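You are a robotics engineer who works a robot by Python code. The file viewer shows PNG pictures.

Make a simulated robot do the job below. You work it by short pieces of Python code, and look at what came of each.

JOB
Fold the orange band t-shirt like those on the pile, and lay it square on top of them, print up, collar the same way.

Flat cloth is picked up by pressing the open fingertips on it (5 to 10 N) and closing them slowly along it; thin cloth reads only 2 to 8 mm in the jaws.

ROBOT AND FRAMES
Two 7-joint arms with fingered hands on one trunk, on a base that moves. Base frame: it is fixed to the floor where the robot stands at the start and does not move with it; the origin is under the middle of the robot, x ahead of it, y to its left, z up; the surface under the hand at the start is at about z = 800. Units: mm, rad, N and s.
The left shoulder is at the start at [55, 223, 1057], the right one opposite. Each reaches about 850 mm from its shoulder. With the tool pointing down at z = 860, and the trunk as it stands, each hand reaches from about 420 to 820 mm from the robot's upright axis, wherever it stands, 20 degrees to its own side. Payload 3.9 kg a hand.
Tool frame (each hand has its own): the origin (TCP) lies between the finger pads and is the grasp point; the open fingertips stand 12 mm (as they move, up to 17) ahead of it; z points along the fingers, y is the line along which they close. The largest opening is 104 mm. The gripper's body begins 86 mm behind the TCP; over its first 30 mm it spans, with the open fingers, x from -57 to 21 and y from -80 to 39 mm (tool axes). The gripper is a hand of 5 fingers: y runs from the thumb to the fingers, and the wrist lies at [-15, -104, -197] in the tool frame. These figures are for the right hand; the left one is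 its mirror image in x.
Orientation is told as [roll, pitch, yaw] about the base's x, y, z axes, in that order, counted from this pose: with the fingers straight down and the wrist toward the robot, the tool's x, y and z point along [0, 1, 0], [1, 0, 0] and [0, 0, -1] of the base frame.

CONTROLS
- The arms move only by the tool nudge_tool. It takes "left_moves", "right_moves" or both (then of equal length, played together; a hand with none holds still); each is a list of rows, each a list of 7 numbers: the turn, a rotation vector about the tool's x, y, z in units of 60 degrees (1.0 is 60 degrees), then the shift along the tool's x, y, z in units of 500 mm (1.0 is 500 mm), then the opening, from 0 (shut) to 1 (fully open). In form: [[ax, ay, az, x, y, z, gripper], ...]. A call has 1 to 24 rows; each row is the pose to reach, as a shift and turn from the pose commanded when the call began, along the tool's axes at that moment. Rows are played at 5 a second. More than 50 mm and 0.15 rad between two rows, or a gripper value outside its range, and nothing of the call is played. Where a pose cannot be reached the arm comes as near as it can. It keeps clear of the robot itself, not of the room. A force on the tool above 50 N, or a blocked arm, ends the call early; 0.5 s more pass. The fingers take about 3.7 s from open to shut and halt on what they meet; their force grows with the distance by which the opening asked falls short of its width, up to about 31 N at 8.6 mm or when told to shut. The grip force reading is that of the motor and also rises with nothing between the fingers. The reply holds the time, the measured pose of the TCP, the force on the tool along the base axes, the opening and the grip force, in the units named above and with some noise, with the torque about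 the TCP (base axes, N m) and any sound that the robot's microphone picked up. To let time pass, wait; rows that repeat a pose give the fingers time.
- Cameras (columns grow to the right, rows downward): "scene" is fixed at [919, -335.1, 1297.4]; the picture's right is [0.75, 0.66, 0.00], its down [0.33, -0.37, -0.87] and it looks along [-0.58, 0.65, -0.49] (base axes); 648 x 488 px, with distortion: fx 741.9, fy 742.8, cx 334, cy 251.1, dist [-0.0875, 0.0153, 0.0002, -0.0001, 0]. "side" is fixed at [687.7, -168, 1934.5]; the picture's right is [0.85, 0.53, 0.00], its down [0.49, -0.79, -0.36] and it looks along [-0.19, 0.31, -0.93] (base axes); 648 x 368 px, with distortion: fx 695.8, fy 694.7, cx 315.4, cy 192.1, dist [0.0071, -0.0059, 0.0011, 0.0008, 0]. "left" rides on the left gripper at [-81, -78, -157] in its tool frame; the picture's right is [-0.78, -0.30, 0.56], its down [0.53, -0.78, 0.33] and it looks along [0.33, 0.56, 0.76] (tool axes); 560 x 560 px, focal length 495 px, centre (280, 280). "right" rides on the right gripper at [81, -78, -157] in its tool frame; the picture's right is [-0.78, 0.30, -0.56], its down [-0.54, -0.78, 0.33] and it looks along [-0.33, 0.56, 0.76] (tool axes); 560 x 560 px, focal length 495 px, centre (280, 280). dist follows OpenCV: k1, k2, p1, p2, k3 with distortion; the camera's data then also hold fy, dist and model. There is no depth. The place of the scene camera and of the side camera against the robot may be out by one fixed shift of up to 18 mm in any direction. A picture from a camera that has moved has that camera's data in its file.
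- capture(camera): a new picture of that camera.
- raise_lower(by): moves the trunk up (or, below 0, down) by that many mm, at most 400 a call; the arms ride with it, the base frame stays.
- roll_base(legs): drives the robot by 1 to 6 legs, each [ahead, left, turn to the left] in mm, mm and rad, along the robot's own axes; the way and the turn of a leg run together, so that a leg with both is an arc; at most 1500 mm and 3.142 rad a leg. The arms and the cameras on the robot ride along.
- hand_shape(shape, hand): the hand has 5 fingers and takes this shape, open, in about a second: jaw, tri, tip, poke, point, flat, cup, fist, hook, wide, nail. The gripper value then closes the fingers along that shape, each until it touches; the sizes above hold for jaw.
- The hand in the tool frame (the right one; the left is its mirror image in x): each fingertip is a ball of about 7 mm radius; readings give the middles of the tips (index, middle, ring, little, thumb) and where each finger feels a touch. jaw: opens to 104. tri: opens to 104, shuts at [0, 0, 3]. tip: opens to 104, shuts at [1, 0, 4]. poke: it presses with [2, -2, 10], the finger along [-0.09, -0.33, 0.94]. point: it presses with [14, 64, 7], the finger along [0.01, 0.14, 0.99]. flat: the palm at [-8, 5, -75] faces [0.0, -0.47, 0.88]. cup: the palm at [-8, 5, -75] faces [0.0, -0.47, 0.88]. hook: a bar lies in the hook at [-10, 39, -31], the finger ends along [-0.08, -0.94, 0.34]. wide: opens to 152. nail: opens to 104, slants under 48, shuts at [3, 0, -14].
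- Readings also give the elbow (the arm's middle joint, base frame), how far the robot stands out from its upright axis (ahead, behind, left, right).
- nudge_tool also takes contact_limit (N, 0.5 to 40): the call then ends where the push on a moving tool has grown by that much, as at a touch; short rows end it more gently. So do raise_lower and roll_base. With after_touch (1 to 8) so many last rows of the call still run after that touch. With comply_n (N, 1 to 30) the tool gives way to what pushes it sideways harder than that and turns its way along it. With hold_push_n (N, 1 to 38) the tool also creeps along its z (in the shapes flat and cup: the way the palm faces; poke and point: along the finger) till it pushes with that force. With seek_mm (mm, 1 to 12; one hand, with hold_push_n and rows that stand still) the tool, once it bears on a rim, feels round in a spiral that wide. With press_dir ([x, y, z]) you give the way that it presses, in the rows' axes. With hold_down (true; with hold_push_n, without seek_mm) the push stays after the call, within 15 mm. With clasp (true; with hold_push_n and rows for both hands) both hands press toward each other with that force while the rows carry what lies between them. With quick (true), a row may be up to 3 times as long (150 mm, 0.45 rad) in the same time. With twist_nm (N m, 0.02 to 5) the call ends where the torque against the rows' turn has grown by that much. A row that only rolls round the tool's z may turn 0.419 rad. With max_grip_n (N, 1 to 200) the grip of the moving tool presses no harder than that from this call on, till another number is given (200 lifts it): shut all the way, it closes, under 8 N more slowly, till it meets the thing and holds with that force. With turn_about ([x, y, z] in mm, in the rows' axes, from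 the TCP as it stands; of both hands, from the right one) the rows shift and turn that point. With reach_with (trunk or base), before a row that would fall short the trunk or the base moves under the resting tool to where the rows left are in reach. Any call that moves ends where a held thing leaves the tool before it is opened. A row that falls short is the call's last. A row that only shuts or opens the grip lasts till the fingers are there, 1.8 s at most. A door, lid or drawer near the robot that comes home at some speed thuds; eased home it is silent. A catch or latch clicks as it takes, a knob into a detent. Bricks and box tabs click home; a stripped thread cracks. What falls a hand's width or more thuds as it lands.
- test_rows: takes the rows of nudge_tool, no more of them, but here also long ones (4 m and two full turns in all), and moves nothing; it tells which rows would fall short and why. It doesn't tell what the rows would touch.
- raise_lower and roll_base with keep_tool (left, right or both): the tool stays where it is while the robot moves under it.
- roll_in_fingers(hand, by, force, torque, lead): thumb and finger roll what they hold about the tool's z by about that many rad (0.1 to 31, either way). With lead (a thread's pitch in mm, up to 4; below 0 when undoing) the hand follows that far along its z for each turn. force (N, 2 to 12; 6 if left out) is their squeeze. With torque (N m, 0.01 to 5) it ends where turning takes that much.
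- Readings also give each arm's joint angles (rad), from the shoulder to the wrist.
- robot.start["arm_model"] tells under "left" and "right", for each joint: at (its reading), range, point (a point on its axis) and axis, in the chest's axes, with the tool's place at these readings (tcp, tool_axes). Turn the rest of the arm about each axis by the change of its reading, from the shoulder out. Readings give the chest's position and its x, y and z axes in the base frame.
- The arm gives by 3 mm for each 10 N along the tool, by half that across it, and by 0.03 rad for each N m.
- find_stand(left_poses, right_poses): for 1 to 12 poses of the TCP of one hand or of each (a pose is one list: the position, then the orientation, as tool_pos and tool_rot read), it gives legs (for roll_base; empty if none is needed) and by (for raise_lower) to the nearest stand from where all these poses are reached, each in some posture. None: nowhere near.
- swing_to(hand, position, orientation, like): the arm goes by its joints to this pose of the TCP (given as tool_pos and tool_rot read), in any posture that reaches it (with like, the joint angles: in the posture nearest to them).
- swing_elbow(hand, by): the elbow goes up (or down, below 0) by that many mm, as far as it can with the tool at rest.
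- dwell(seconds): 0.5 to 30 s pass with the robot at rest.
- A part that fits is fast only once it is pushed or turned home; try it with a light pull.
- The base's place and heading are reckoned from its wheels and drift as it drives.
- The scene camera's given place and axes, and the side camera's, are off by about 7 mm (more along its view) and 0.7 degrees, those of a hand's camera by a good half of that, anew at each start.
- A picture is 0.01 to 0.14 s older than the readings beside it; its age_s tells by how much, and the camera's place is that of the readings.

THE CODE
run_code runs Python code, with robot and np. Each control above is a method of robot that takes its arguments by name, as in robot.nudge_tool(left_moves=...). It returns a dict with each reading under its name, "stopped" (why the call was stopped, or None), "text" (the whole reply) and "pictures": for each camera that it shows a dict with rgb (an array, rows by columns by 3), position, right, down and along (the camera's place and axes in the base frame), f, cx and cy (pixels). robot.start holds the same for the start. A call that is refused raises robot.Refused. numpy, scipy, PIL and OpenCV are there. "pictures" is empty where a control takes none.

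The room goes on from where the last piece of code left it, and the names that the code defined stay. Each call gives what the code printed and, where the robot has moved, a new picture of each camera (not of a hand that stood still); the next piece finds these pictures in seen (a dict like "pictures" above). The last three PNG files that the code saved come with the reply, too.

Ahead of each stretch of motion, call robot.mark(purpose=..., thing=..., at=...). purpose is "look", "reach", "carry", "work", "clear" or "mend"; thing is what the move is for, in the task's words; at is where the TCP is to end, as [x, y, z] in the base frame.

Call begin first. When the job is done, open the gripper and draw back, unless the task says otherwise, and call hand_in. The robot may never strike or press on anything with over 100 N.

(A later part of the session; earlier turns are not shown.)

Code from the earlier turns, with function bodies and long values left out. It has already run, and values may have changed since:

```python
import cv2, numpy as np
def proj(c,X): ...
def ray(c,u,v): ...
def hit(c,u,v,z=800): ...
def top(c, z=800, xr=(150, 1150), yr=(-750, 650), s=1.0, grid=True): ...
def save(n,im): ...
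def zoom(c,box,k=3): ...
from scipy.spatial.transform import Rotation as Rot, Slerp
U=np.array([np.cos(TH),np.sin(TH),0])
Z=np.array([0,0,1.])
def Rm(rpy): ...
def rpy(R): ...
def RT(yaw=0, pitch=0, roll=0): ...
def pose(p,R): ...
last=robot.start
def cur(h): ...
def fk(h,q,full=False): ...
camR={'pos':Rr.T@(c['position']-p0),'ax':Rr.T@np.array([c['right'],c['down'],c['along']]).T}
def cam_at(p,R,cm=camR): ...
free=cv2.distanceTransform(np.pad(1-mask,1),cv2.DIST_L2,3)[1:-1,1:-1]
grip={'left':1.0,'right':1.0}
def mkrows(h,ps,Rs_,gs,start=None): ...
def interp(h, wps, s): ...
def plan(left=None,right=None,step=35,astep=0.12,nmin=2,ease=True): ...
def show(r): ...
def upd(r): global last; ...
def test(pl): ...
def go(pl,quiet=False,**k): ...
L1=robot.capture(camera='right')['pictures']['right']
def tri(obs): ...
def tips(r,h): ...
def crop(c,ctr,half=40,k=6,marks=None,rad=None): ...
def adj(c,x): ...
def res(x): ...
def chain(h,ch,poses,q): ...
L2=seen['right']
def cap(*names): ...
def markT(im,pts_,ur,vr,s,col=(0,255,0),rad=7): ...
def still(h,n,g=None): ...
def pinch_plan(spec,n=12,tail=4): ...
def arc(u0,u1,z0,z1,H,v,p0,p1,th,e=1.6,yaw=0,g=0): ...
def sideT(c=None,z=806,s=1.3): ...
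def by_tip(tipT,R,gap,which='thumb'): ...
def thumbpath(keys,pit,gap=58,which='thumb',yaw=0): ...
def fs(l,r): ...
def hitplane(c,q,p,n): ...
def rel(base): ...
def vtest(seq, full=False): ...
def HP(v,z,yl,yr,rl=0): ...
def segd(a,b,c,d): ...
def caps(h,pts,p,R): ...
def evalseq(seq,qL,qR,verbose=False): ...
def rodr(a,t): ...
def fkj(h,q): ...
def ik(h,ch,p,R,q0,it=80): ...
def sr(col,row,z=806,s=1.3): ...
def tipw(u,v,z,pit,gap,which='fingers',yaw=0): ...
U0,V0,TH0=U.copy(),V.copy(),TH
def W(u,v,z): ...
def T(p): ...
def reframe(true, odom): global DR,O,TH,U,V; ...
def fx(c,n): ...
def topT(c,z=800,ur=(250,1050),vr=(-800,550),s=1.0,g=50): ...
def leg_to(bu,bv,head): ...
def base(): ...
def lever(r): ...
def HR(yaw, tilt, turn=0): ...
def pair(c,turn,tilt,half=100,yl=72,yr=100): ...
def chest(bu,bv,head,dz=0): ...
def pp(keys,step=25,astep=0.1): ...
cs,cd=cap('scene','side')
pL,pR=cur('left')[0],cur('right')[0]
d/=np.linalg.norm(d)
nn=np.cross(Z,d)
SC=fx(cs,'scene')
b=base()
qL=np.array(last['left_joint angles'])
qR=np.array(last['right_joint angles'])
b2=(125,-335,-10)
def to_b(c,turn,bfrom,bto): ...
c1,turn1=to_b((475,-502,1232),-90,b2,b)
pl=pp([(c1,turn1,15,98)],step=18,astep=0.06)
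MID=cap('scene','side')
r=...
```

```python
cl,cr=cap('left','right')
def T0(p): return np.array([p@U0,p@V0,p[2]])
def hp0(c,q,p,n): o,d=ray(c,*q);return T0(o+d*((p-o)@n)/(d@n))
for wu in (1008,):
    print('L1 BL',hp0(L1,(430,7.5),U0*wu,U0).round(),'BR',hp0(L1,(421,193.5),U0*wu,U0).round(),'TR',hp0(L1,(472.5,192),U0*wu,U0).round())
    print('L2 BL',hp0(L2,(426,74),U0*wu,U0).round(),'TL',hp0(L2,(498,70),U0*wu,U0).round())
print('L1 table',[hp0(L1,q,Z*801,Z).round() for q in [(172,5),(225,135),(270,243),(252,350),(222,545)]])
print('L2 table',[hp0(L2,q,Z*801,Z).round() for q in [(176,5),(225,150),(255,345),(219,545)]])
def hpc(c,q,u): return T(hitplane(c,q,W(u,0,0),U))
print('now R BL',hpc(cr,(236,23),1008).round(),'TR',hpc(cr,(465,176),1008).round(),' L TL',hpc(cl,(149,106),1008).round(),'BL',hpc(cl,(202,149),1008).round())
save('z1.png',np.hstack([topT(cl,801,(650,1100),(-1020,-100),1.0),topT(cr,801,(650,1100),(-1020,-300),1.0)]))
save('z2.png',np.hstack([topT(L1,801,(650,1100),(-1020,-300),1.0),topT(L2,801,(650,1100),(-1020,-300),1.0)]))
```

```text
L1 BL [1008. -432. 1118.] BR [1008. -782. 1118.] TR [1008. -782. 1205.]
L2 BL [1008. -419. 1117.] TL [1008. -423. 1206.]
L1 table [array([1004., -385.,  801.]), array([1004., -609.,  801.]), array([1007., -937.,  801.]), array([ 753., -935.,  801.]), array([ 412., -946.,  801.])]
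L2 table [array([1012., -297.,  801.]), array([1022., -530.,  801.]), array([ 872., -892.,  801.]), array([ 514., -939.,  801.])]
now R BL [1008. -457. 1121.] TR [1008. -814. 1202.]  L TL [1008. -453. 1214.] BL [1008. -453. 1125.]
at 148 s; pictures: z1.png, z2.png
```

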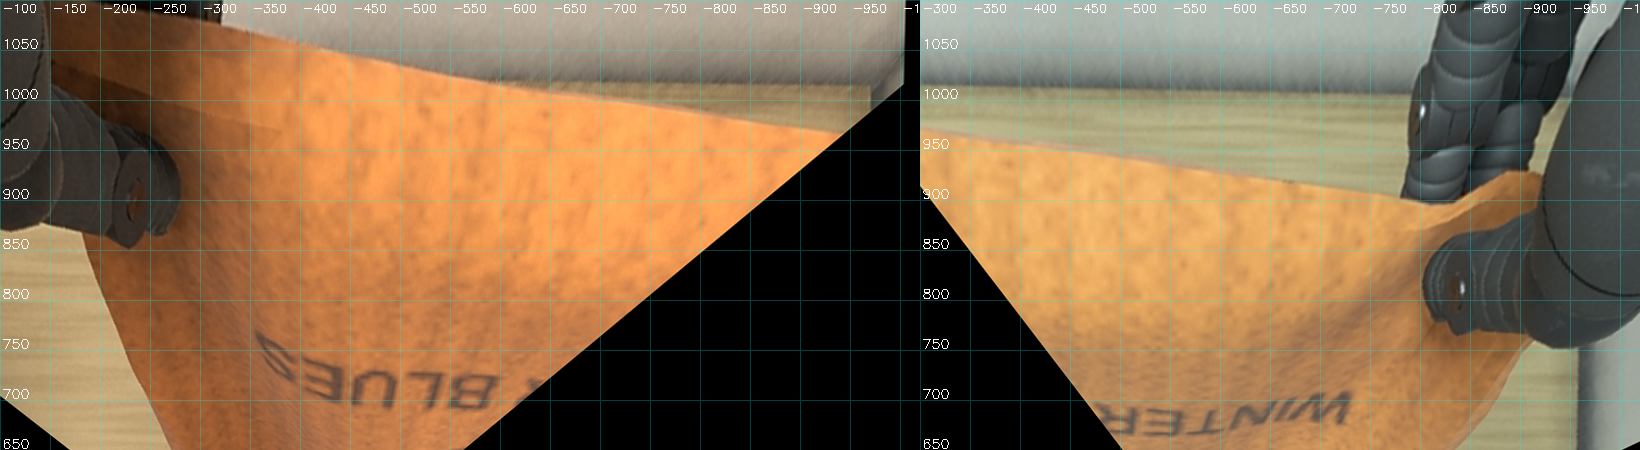

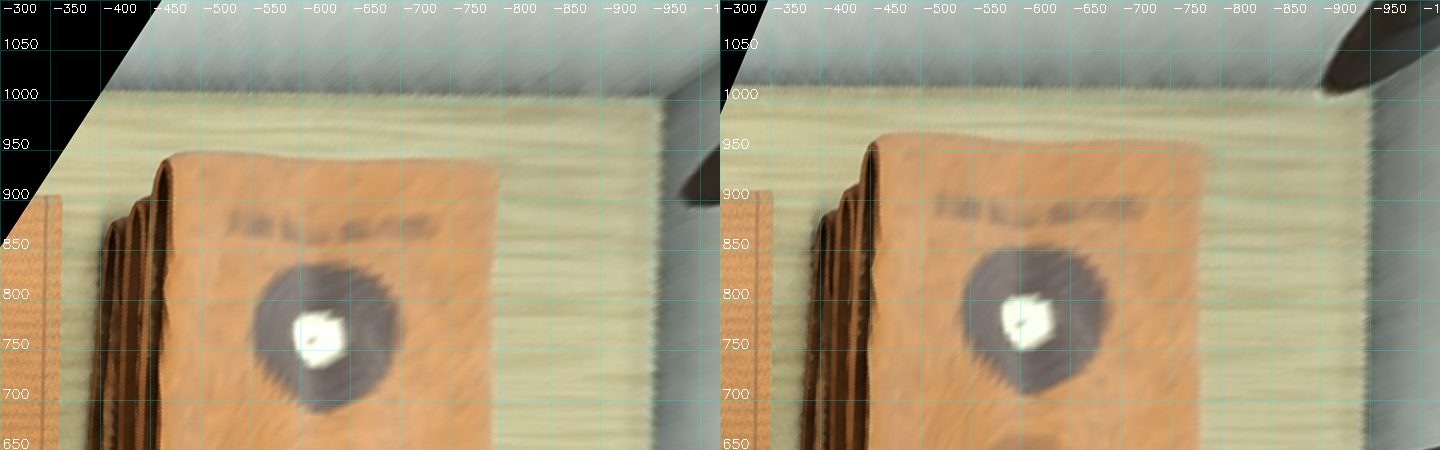

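```python
def plane_img(c,org,ex,ey,w,h,s):
    a=np.arange(w*s)/s;b_=np.arange(h*s)/s;A,B=np.meshgrid(a,b_)
    uv,zz=proj(c,org+A[...,None]*ex+B[...,None]*ey);uv[zz<=0]=-10
    return cv2.remap(np.ascontiguousarray(c['rgb']),uv[...,0].astype(np.float32),uv[...,1].astype(np.float32),cv2.INTER_CUBIC)
org=U0*1008+V0*-380+Z*1240
ims=[plane_img(c,org,-V0,-Z,480,160,2) for c in (L1,L2,cr,cl)]
for im in ims:
    for k in range(0,480,20): cv2.line(im,(2*k,0),(2*k,25 if k%100!=20 else 320),(255,0,0),1)
save('z1.png',np.vstack(ims))
org=U0*1060+V0*-280+Z*801
ims=[plane_img(c,org,-V0,-U0,720,560,1) for c in (L1,L2,cr,cl)]
for im in ims:
    for k in range(20,720,50): cv2.line(im,(k,0),(k,560),(0,255,255),1) if k%100==20 else None
    for k in range(60,560,100): cv2.line(im,(0,k),(720,k),(0,255,255),1)
save('z2.png',np.vstack([np.hstack(ims[:2]),np.hstack(ims[2:])]))
```

```text
at 148 s; pictures: z1.png, z2.png
```

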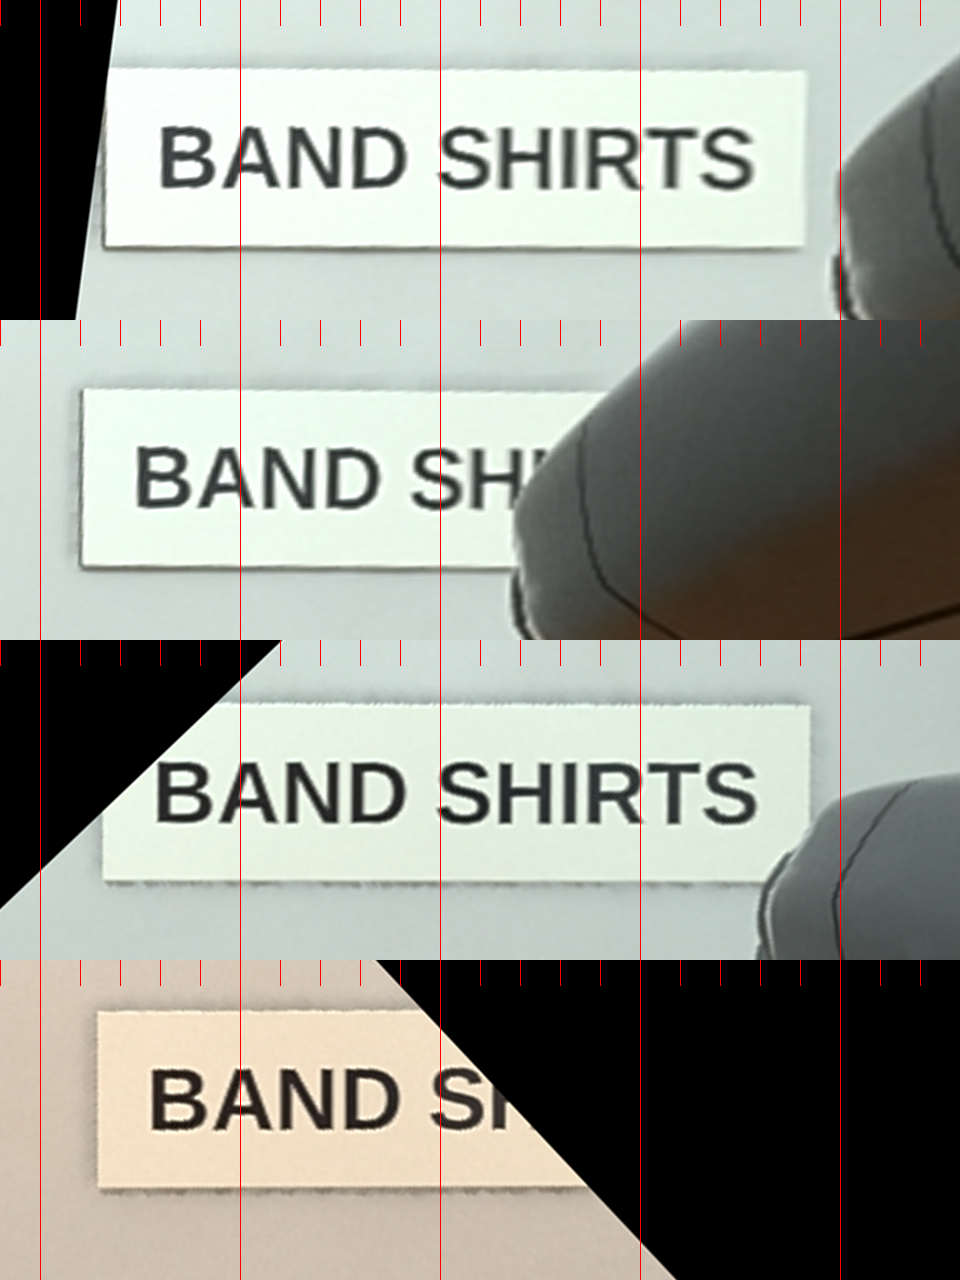

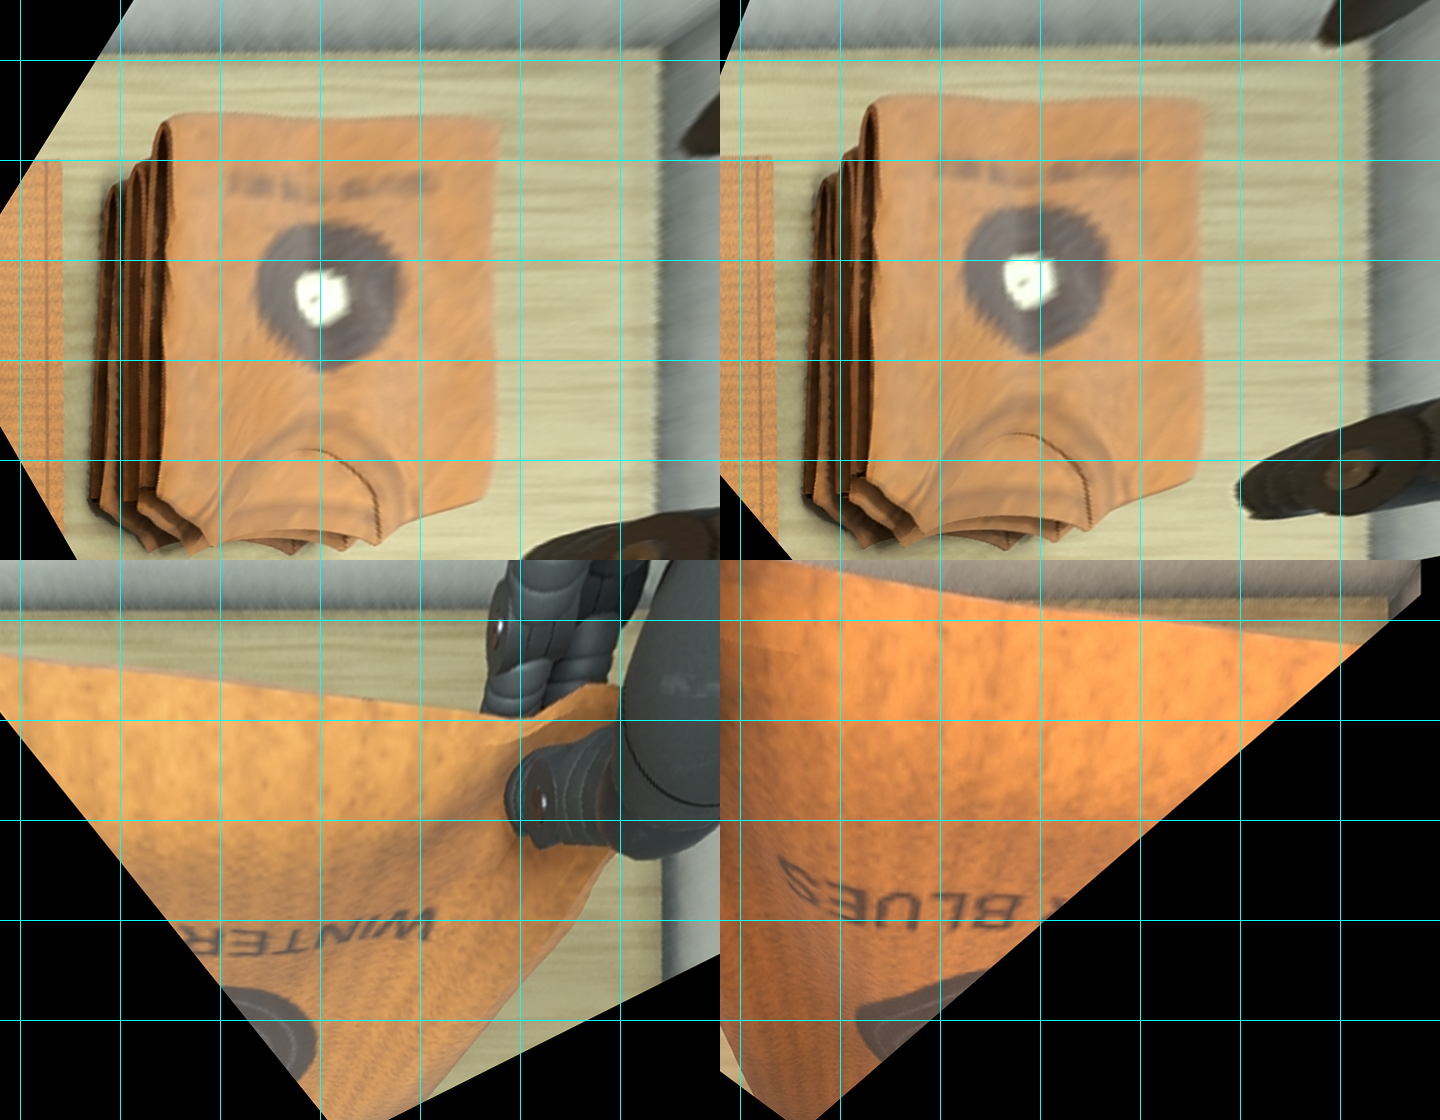

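```python
U,V,TH=U0.copy(),V0.copy(),TH0;O=U0*1-V0*2;DR=np.eye(3)
print(base(),T(cur('left')[0]),T(cur('right')[0]))
vc=-501
keys1=[((470,vc,1222),-90,15,98),((476,vc,1186),-90,14,98),((540,vc,1158),-90,11,98),((620,vc,1092),-90,6,98),((695,vc,1020),-90,1,98)]
pl=pp(keys1,step=17,astep=0.06);test(pl)
b=base();qL=np.array(last['left_joint angles']);qR=np.array(last['right_joint angles'])
print(evalseq([(b,*pair(*k)) for k in keys1+[((780,vc,935),-90,-4,98),((832,vc,886),-90,-8,98)]],qL,qR,True)[0])
print(vtest([(b,*pair(*k)) for k in keys1+[((780,vc,935),-90,-4,98),((832,vc,886),-90,-8,98)]]))
```

```text
(np.float64(122.6), np.float64(-327.5), np.float64(-11.0)) [ 467.82486596 -402.25208108 1231.8       ] [ 463.54219312 -597.57580906 1230.8       ]
24 rows: every row is in reach
left fingertips at the last pose, as now bent (base frame): [[767.0, -286.0, 1016.0], [768.0, -269.0, 1016.0], [766.0, -253.0, 1020.0], [769.0, -237.0, 1032.0], [749.0, -281.0, 1019.0]]
right fingertips at the last pose, as now bent (base frame): [[797.0, -463.0, 1016.0], [802.0, -477.0, 1016.0], [804.0, -496.0, 1020.0], [809.0, -510.0, 1032.0], [782.0, -475.0, 1017.0]]
(np.float64(122.6), np.float64(-327.5), np.float64(-11.0)) [ 470. -403. 1222.] err 0 mL 0.25(j6) mR 0.35(j6) clr 21 wall 36 [ 415.  -75. 1317.] [ 230. -842. 1189.]
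(np.float64(122.6), np.float64(-327.5), np.float64(-11.0)) [ 476. -403. 1186.] err 0 mL 0.29(j6) mR 0.40(j6) clr 21 wall 27 [ 428.  -72. 1306.] [ 228. -851. 1171.]
(np.float64(122.6), np.float64(-327.5), np.float64(-11.0)) [ 540. -403. 1158.] err 0 mL 0.37(j6) mR 0.48(j6) clr 21 wall 38 [ 458.  -63. 1276.] [ 261. -840. 1165.]
(np.float64(122.6), np.float64(-327.5), np.float64(-11.0)) [ 620. -403. 1092.] err 0 mL 0.49(j6) mR 0.60(j6) clr 21 wall 55 [ 497.  -59. 1222.] [ 307. -823. 1144.]
(np.float64(122.6), np.float64(-327.5), np.float64(-11.0)) [ 695. -403. 1020.] err 0 mL 0.60(j6) mR 0.69(j6) clr 21 wall 85 [ 526.  -67. 1163.] [ 356. -793. 1114.]
(np.float64(122.6), np.float64(-327.5), np.float64(-11.0)) [ 780. -403.  935.] err 0 mL 0.71(j2) mR 0.78(j6) clr 21 wall 150 [ 545.  -99. 1095.] [ 414. -728. 1074.]
(np.float64(122.6), np.float64(-327.5), np.float64(-11.0)) [ 832. -403.  886.] err 3 mL 0.56(j2) mR 0.27(j4) clr 21 wall 240 [ 546. -150. 1061.] [ 456. -621. 1068.]
{'err': 3, 'marg': np.float64(0.25), 'clr': 21, 'wall': 27}
every row is in reach
at 148 s; pictures: scene, side
```

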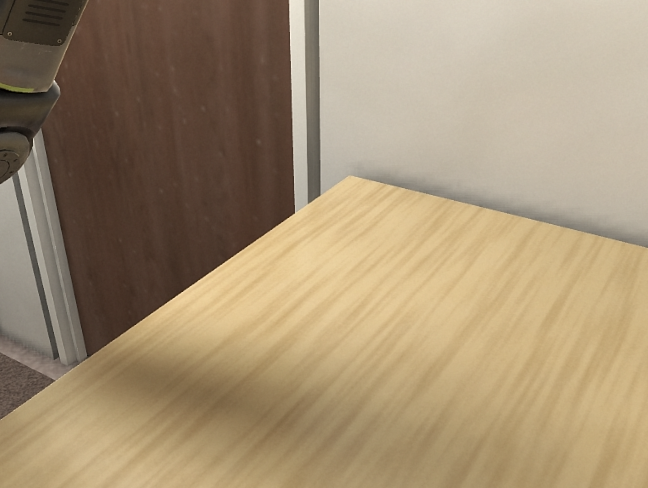

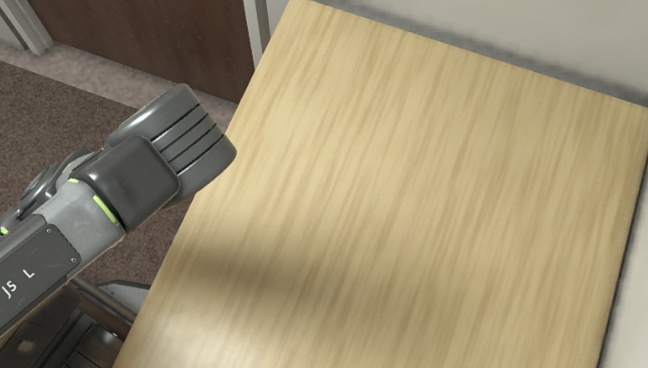

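```python
keys1=[((455,vc,1208),-90,15,98),((455,vc,1174),-90,13,98),((505,vc,1160),-90,11,98),((562,vc,1142),-90,9,98),((622,vc,1094),-90,5,98),((690,vc,1028),-90,1,98)]
pl=pp(keys1,step=19,astep=0.06);test(pl)
robot.mark(purpose='carry',thing='folded orange band t-shirt, onto the pile',at=[float(a) for a in W(832,-599,886)])
r=go(pl)
cl,cr=cap('left','right')
save('z1.png',np.hstack([topT(cl,855,(450,1000),(-720,-280),1.6),topT(cr,855,(450,1000),(-720,-280),1.6)]))
```

```text
22 rows: every row is in reach
left fingertips at the last pose, as now bent (base frame): [[762.0, -287.0, 1024.0], [763.0, -270.0, 1024.0], [761.0, -254.0, 1028.0], [764.0, -238.0, 1040.0], [744.0, -281.0, 1027.0]]
right fingertips at the last pose, as now bent (base frame): [[792.0, -464.0, 1023.0], [798.0, -478.0, 1024.0], [799.0, -497.0, 1028.0], [804.0, -511.0, 1040.0], [777.0, -476.0, 1025.0]]
t 153.1 stopped None
left uvz [ 689.6 -403.6 1027.2] rot [ 0.3 -1.1 -7.9] F [-0.1, 0.0, -0.5] gap 9.9 ff 15.1 elbow [ 516.  -65. 1182.] q [2.145, 0.4, -1.62, 1.585, 1.367, -1.363, 1.101]
right uvz [ 689.9 -599.6 1027.8] rot [-0.3 -1.1 20.2] F [0.3, 0.1, -0.5] gap 4.9 ff 14.9 elbow [ 347. -796. 1132.] q [2.005, 0.695, -1.464, 1.513, 1.459, -1.272, 0.492]
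base [178.9, -303.0, -0.017] chest [194.6, -304.2, 1065.0] [-181.0, 210.0]
at 153 s; pictures: scene, right, left, side, z1.png
```

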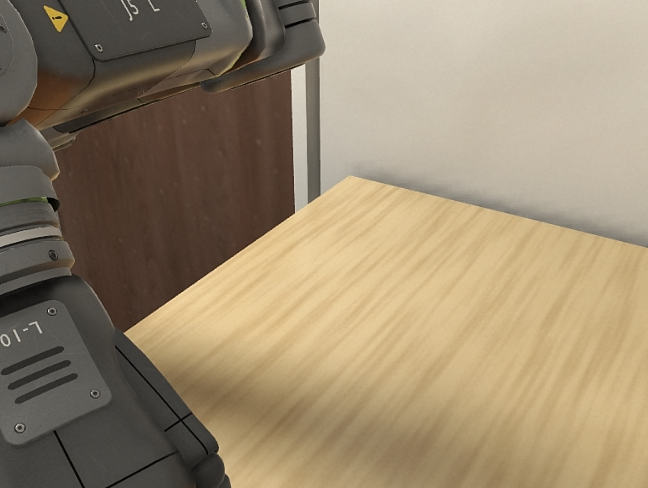

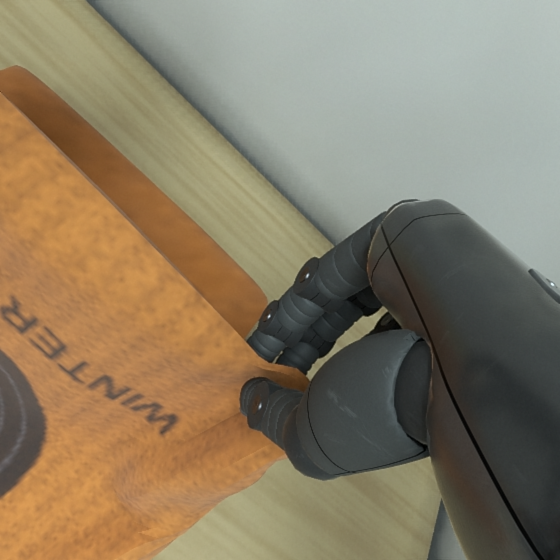

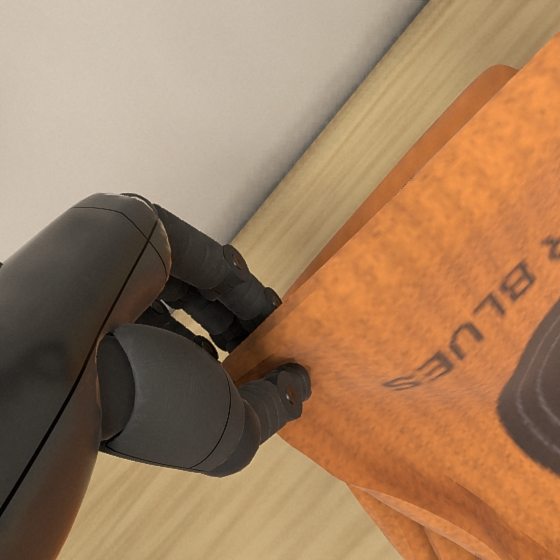

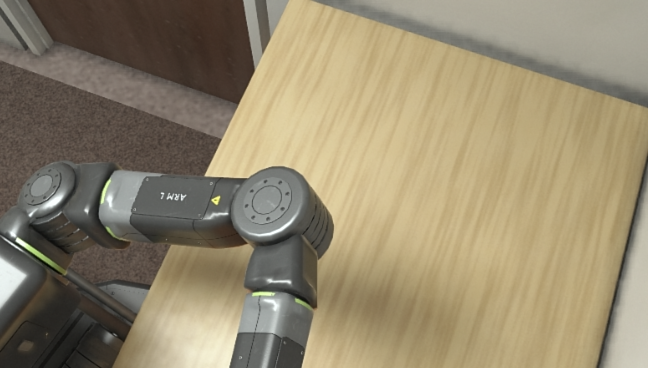

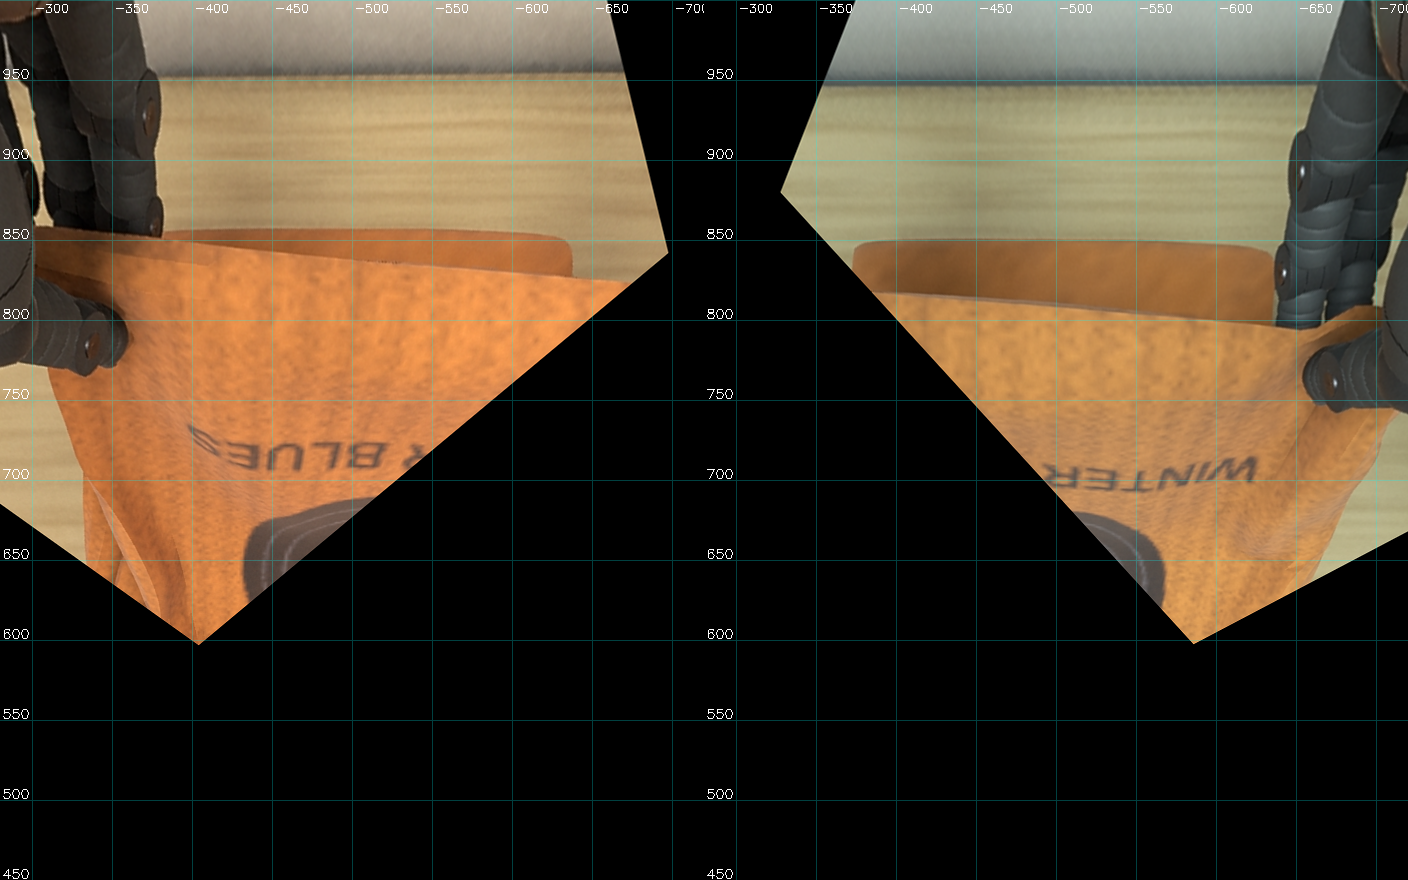

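```python
vc=-504
pl=pp([((755,vc,962),-90,-3,98),((806,vc,910),-90,-6,98),((830,vc,887),-90,-8,98)],step=14,astep=0.06);test(pl)
r=go(pl)
cl,cr=cap('left','right')
save('z1.png',np.hstack([topT(cl,868,(650,1000),(-720,-280),1.6),topT(cr,868,(650,1000),(-720,-280),1.6)]))
```

```text
18 rows: every row is in reach
left fingertips at the last pose, as now bent (base frame): [[900.0, -265.0, 882.0], [900.0, -248.0, 881.0], [899.0, -232.0, 885.0], [904.0, -216.0, 896.0], [882.0, -260.0, 887.0]]
right fingertips at the last pose, as now bent (base frame): [[929.0, -443.0, 881.0], [935.0, -458.0, 881.0], [936.0, -476.0, 884.0], [943.0, -489.0, 896.0], [914.0, -455.0, 885.0]]
t 157.4 stopped None
left uvz [ 829.2 -405.3  887.4] rot [-2.6  7.9 -8.2] F [-0.5, -0.4, 0.5] gap 9.6 ff 15.0 elbow [ 543. -150. 1088.] q [1.822, 0.155, -1.648, 0.792, 1.452, -1.131, 0.574]
right uvz [ 829.3 -601.7  886.1] rot [ 1.4  8.1 19.9] F [-0.5, 0.1, 0.4] gap 4.9 ff 15.3 elbow [ 454. -625. 1076.] q [1.777, 0.079, -1.496, 0.304, 1.604, -1.141, -0.145]
base [178.9, -303.1, -0.017] chest [194.7, -304.0, 1065.6] [-181.0, 210.0]
at 159 s; pictures: scene, right, left, side, z1.png
```

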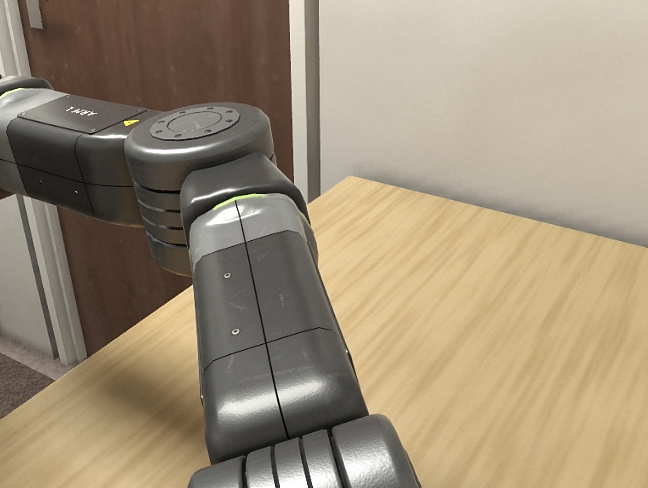

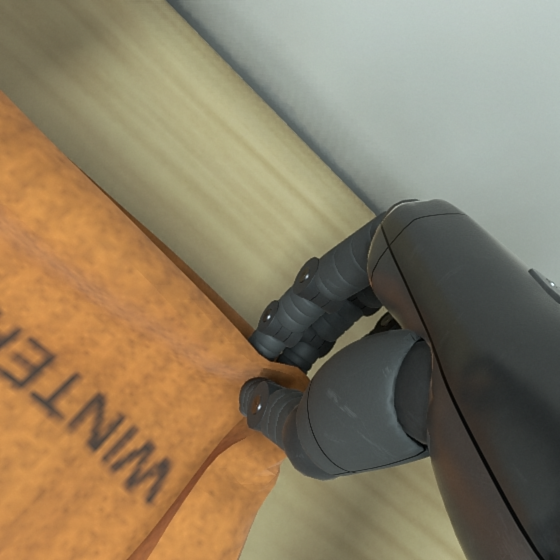

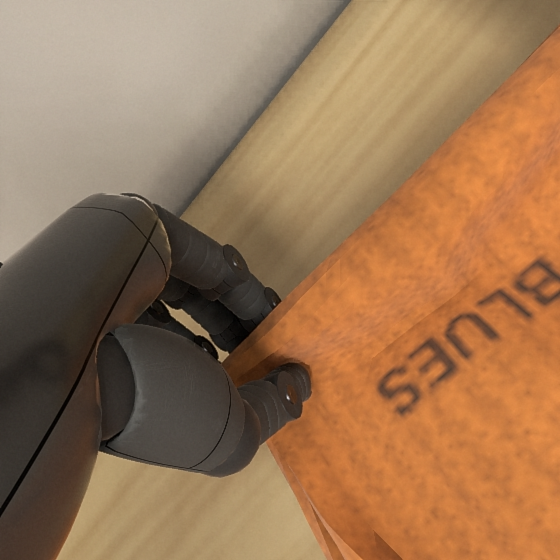

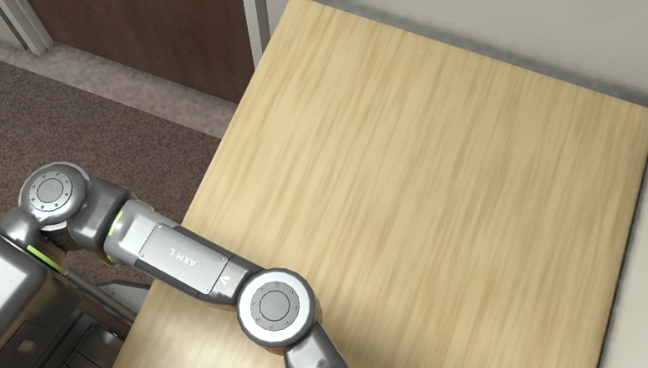

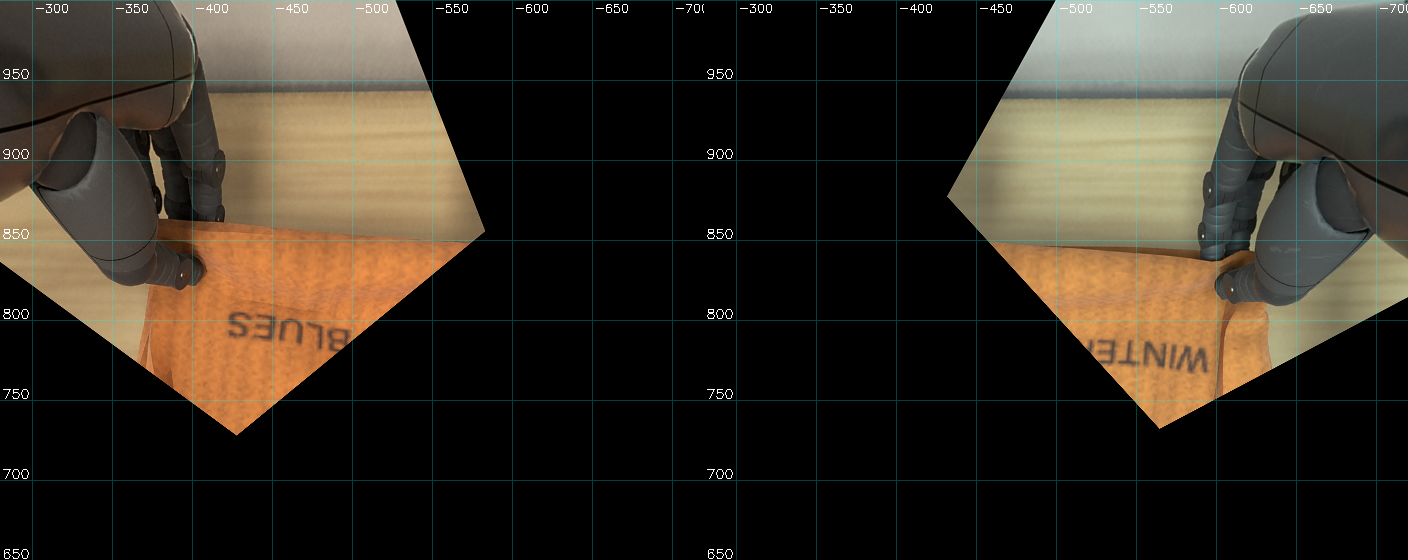

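```python
pl=plan(left=[(W(829,-406,884),HR(72,-6,-90),0)],right=[(W(845,-603,883),HR(100,0,-90),0)],step=5,astep=0.04);test(pl)
robot.mark(purpose='carry',thing='folded orange band t-shirt, square on the pile',at=[float(a) for a in W(845,-603,883)])
r=go(pl)
cl,cr=cap('left','right')
save('z1.png',np.hstack([topT(cl,870,(700,900),(-660,-340),2.2),topT(cr,870,(700,900),(-660,-340),2.2)]))
print(tri([(cl,(552,283)),(cr,(5,345))]))
```

```text
5 rows: every row is in reach
left fingertips at the last pose, as now bent (base frame): [[900.0, -266.0, 879.0], [901.0, -249.0, 878.0], [899.0, -232.0, 882.0], [904.0, -216.0, 894.0], [882.0, -260.0, 883.0]]
right fingertips at the last pose, as now bent (base frame): [[945.0, -442.0, 879.0], [952.0, -456.0, 879.0], [952.0, -474.0, 882.0], [958.0, -488.0, 895.0], [930.0, -453.0, 881.0]]
t 164.9 stopped None
left uvz [ 828.6 -406.4  884.5] rot [-2.   5.9 -8.1] F [0.1, -0.3, 0.9] gap 9.6 ff 14.6 elbow [ 543. -142. 1088.] q [1.822, 0.18, -1.663, 0.86, 1.41, -1.101, 0.63]
right uvz [ 843.9 -603.5  883.3] rot [ 0.1  0.1 20. ] F [-1.5, 0.8, 1.3] gap 4.9 ff 15.3 elbow [ 442. -669. 1066.] q [1.749, 0.222, -1.515, 0.586, 1.531, -0.977, 0.002]
base [178.9, -303.0, -0.017] chest [194.6, -304.1, 1065.5] [-181.0, 210.0]
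(array([ 815.8, -515.8,  756.4]), [8.3, 8.3])
at 165 s; pictures: scene, right, left, side, z1.png
```

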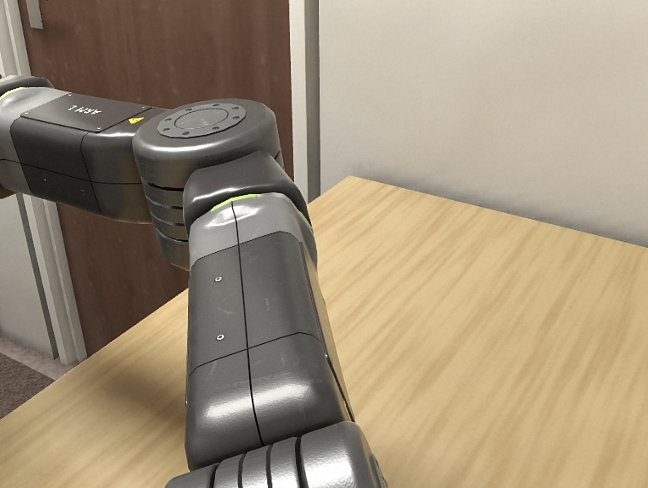

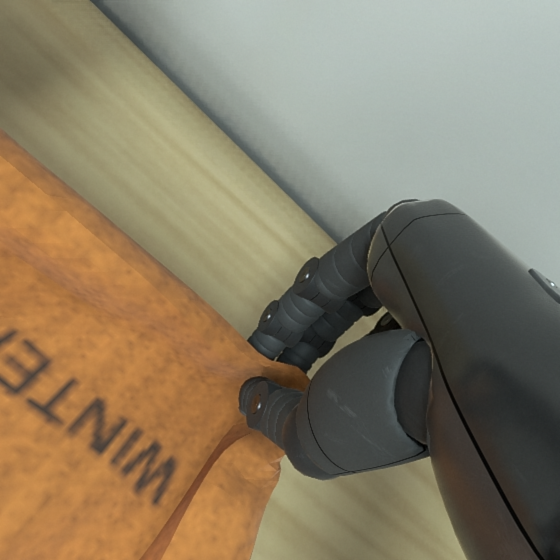

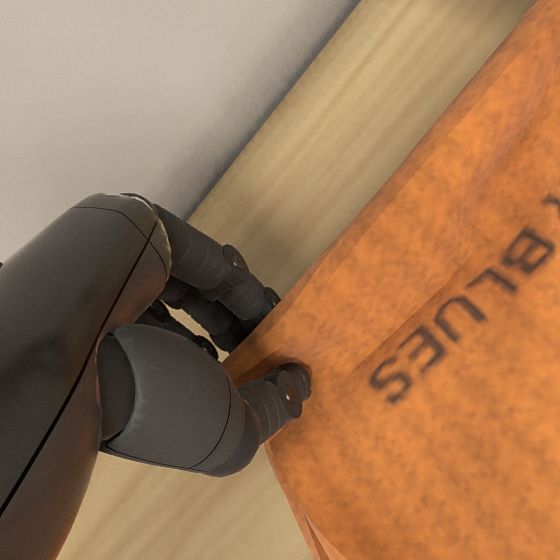

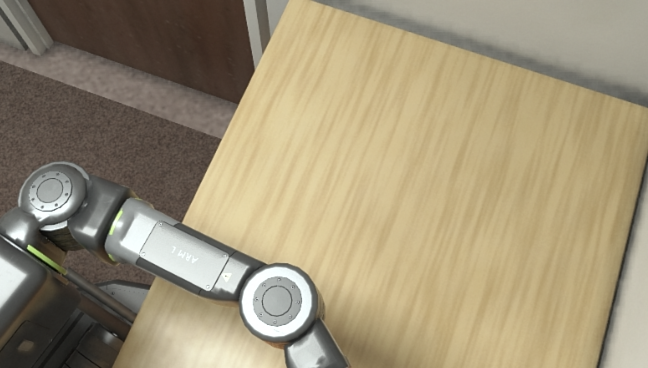

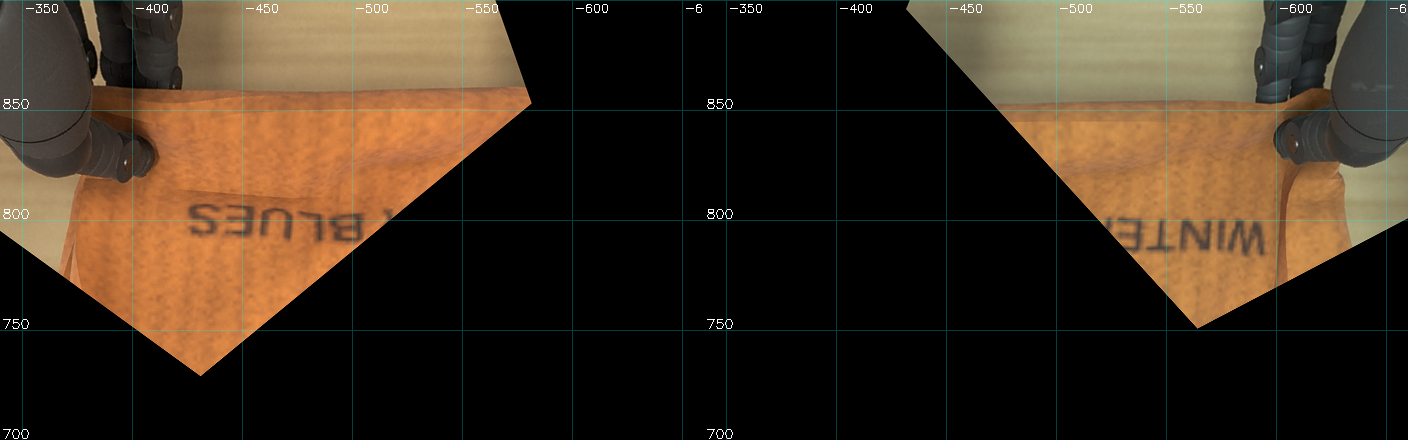

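```python
n=13;k=np.arange(1,n+1);t=np.minimum(k/8,1);up=np.clip((k-7)/6,0,1);up=up*up*(3-2*up)
pl={}
for h,yaw,t0,g0 in (('left',72,-6,10),('right',100,0,5)):
    p,R=cur(h);th=p+R@np.array([0,-(g0/2+7),3.]);g=g0+(44-g0)*t
    Rs_=np.array([HR(yaw,t0+(7-t0)*a,-90) for a in t])
    ps=np.array([th+Z*(2*a+62*b_)-U*3*a-R_@np.array([0,-(gg/2+7),3.]) for a,b_,R_,gg in zip(t,up,Rs_,g)])
    pl[h]=(ps,Rs_,g/104)
test(pl)
robot.mark(purpose='clear',thing='folded orange band t-shirt on the pile',at=[float(a) for a in pl['right'][0][-1]])
r=go(pl)
cl,cr=cap('left','right')
save('z1.png',np.hstack([topT(cl,870,(700,900),(-660,-340),2.2),topT(cr,870,(700,900),(-660,-340),2.2)]))
```

```text
13 rows: every row is in reach
left fingertips at the last pose, as now bent (base frame): [[914.0, -269.0, 950.0], [914.0, -252.0, 950.0], [912.0, -236.0, 954.0], [914.0, -220.0, 967.0], [895.0, -263.0, 950.0]]
right fingertips at the last pose, as now bent (base frame): [[960.0, -435.0, 948.0], [966.0, -450.0, 948.0], [966.0, -468.0, 951.0], [971.0, -482.0, 964.0], [945.0, -446.0, 948.0]]
t 168.6 stopped None
left uvz [ 840.9 -412.   952.1] rot [ 2.3 -6.7 -8.3] F [-0.1, 0.0, -0.8] gap 42.0 ff 0.0 elbow [ 539. -123. 1123.] q [1.943, 0.234, -1.709, 1.047, 1.241, -1.045, 0.805]
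right uvz [ 860.4 -600.3  950.9] rot [-1.1 -7.  20.1] F [0.2, 0.0, 0.0] gap 43.2 ff 0.1 elbow [ 438. -676. 1091.] q [1.826, 0.243, -1.47, 0.641, 1.48, -0.953, 0.04]
base [178.9, -303.0, -0.017] chest [195.4, -303.9, 1064.4] [-181.0, 210.0]
at 169 s; pictures: scene, right, left, side, z1.png
```

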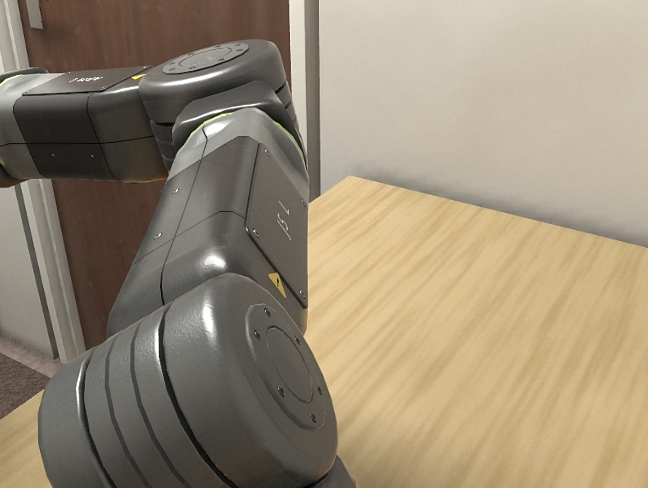

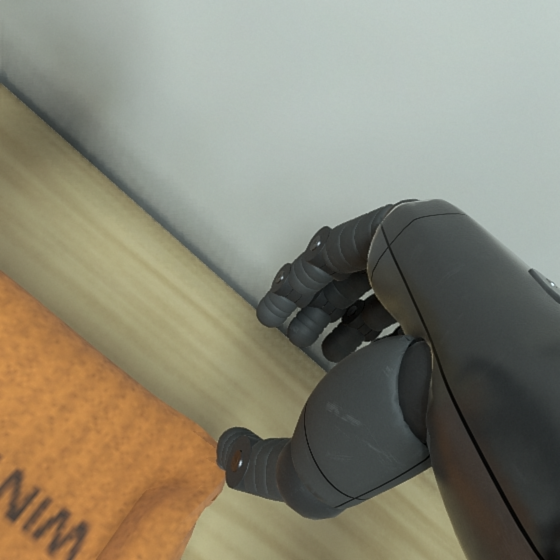

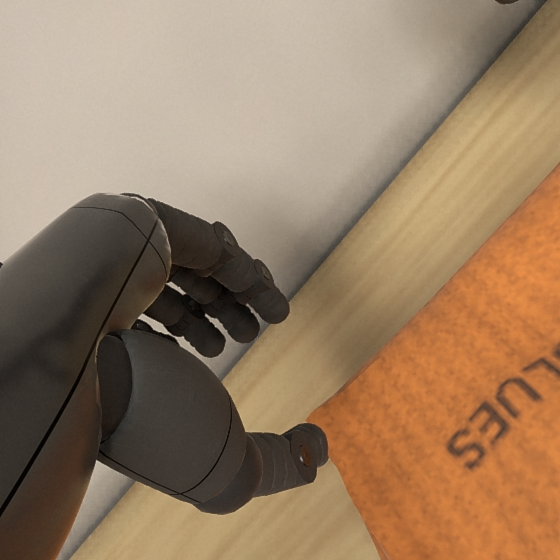

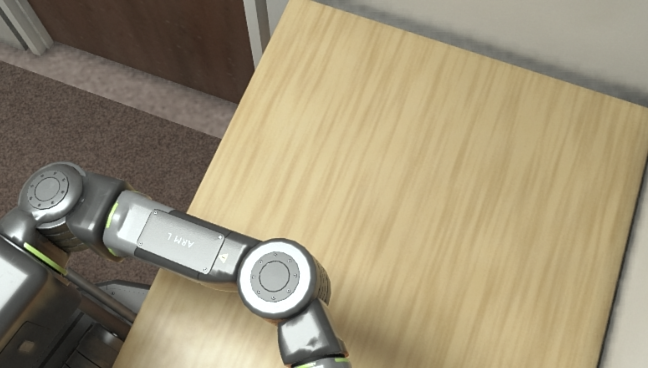

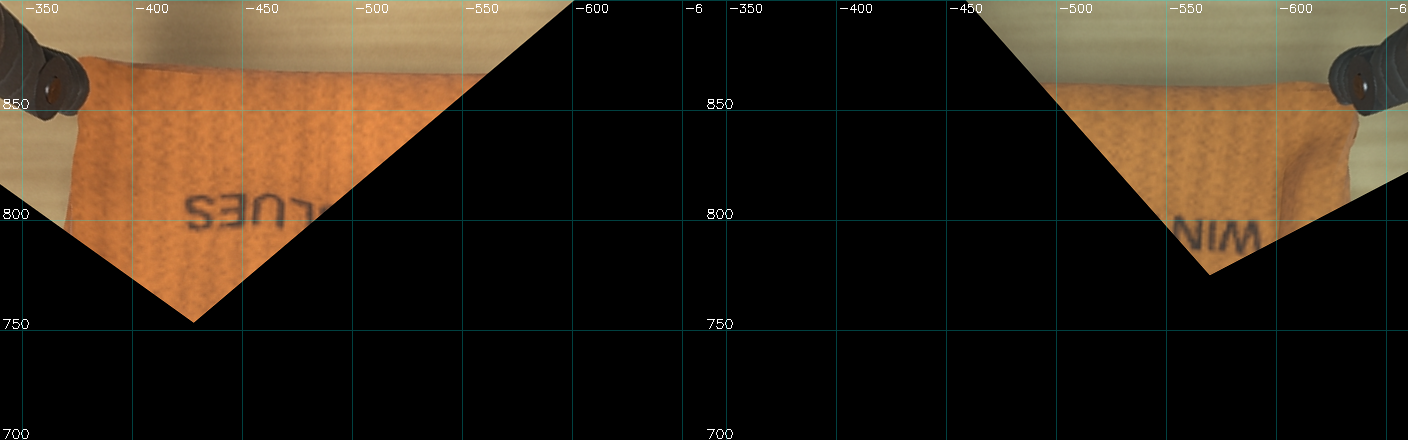

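```python
pl_,Rl_=cur('left');camL={'pos':Rl_.T@(cl['position']-pl_),'ax':Rl_.T@np.array([cl['right'],cl['down'],cl['along']]).T}
pts=np.array([W(u,v,z) for u in np.linspace(480,870,5) for v in np.linspace(-345,-655,4) for z in (815,885)])
qL=np.array(last['left_joint angles']);qR=np.array(last['right_joint angles']);b=base();best={}
for h,cm,fr,vs,yaws in (('left',camL,free[:,::-1],(-420,-360,-300,-240),range(-70,1,10)),('right',camR,free,(-600,-560,-520),range(-20,51,10))):
    res_=[];p0,Rc=cur(h)
    Rs={(y,p,r_):RT(y,p,r_) for y in yaws for p in (-10,0,10,20,30) for r_ in (-30,-20,-10,0,10,20,30)}
    for k,R in Rs.items():
        an=Rot.from_matrix(R@Rc.T).magnitude()
        for u in (460,510,560):
            for v in vs:
                for z in (1050,1110,1170,1220):
                    uv,_=proj(cam_at(W(u,v,z),R,cm),pts)
                    if uv.min()<0 or uv.max()>559: continue
                    m=fr[uv[:,1].astype(int),uv[:,0].astype(int)].min()
                    if m>2: res_.append((round(np.linalg.norm(W(u,v,z)-p0)+250*an),u,v,z,*k,round(float(m))))
    res_.sort();print(h)
    for x_ in res_[:6]:
        q,e,er,P_=ik(h,chest(*b),W(*x_[1:4]),RT(*x_[4:7]),qL if h=='left' else qR);print(x_,round(e),T(P_[3]).round(),q.round(1))
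```

```text
left
right
at 169 s; pictures: none, as the robot has not moved
```

```python
pts=np.array([W(u,v,z) for u in np.linspace(485,865,6) for v in np.linspace(-355,-648,5) for z in (830,878)])
for h,cm,fr,vs,yaws in (('left',camL,free[:,::-1],(-420,-360,-300,-240),range(-70,11,10)),('right',camR,free,(-620,-570,-520),range(-20,51,10))):
    res_=[];p0,Rc=cur(h)
    Rs={(y,p,r_):RT(y,p,r_) for y in yaws for p in (-20,-10,0,10,20) for r_ in (-40,-30,-20,-10,0,10,20,30,40)}
    for k,R in Rs.items():
        an=Rot.from_matrix(R@Rc.T).magnitude()
        for u in (420,470,520):
            for v in vs:
                for z in (1050,1110,1170,1230):
                    uv,_=proj(cam_at(W(u,v,z),R,cm),pts)
                    ok=(uv.min(1)>=0)&(uv.max(1)<=559);uv=np.clip(uv,0,559)
                    f_=(ok&(fr[uv[:,1].astype(int),uv[:,0].astype(int)]>0)).mean()
                    if f_>0.85: res_.append((round(np.linalg.norm(W(u,v,z)-p0)+250*an+2000*(1-f_)),u,v,z,*k,round(float(f_),2)))
    res_.sort();print(h)
    for x_ in res_[:7]:
        q,e,er,P_=ik(h,chest(*b),W(*x_[1:4]),RT(*x_[4:7]),qL if h=='left' else qR);print(x_,round(e),T(P_[3]).round(),q.round(1))
```

```text
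left
(672, 420, -240, 1170, -30, 10, -10, 0.97) 0 [ 417.  105. 1192.] [ 2.4  1.  -1.1  2.1  2.1 -1.7  1.2]
(682, 420, -240, 1110, -30, 10, -10, 0.95) 0 [ 412.  125. 1162.] [ 2.3  1.1 -1.1  2.3  2.1 -1.6  1.2]
(687, 420, -240, 1110, -30, 0, -10, 0.93) 0 [ 407.  126. 1169.] [ 2.4  1.1 -1.   2.4  2.  -1.6  1.3]
(697, 420, -240, 1110, -20, 10, -20, 0.95) 0 [ 398.  142. 1145.] [ 2.3  1.1 -1.   2.4  2.  -1.5  1.4]
(706, 470, -240, 1110, -30, 10, -10, 0.92) 0 [ 418.  123. 1154.] [ 2.3  1.1 -1.2  2.2  2.  -1.6  1.1]
(711, 520, -240, 1230, 0, 20, -30, 0.97) 0 [ 430.   88. 1199.] [ 2.4  0.9 -1.2  1.7  2.1 -1.7  1.4]
(713, 470, -240, 1230, 0, 20, -30, 0.98) 0 [ 421.   97. 1200.] [ 2.4  0.9 -1.1  1.8  2.2 -1.8  1.5]
right
(718, 420, -620, 1230, 0, 10, 10, 0.95) 0 [ 222. -832. 1215.] [ 2.6  0.9 -1.3  1.7  2.1 -1.9  0.8]
(723, 420, -620, 1170, 10, 0, 0, 0.9) 0 [ 206. -856. 1173.] [ 2.4  1.1 -1.2  2.   1.9 -1.8  0.7]
(776, 470, -620, 1230, 0, 10, 10, 0.9) 0 [ 246. -818. 1222.] [ 2.5  0.9 -1.4  1.6  2.  -1.9  0.7]
(780, 420, -570, 1170, 10, 0, -10, 0.88) 0 [ 236. -821. 1225.] [ 2.5  0.9 -1.3  2.   1.9 -1.8  0.8]
(781, 420, -520, 1230, 0, 0, 0, 0.9) 0 [ 250. -783. 1266.] [ 2.6  0.7 -1.3  1.8  2.  -1.8  1.1]
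(781, 420, -520, 1230, 10, 10, -10, 0.92) 0 [ 261. -756. 1286.] [ 2.7  0.6 -1.4  1.7  2.1 -1.9  0.8]
(786, 420, -620, 1230, 10, 0, 0, 0.88) 0 [ 216. -836. 1210.] [ 2.5  1.  -1.2  1.8  2.  -1.9  0.7]
at 169 s; pictures: none, as the robot has not moved
```

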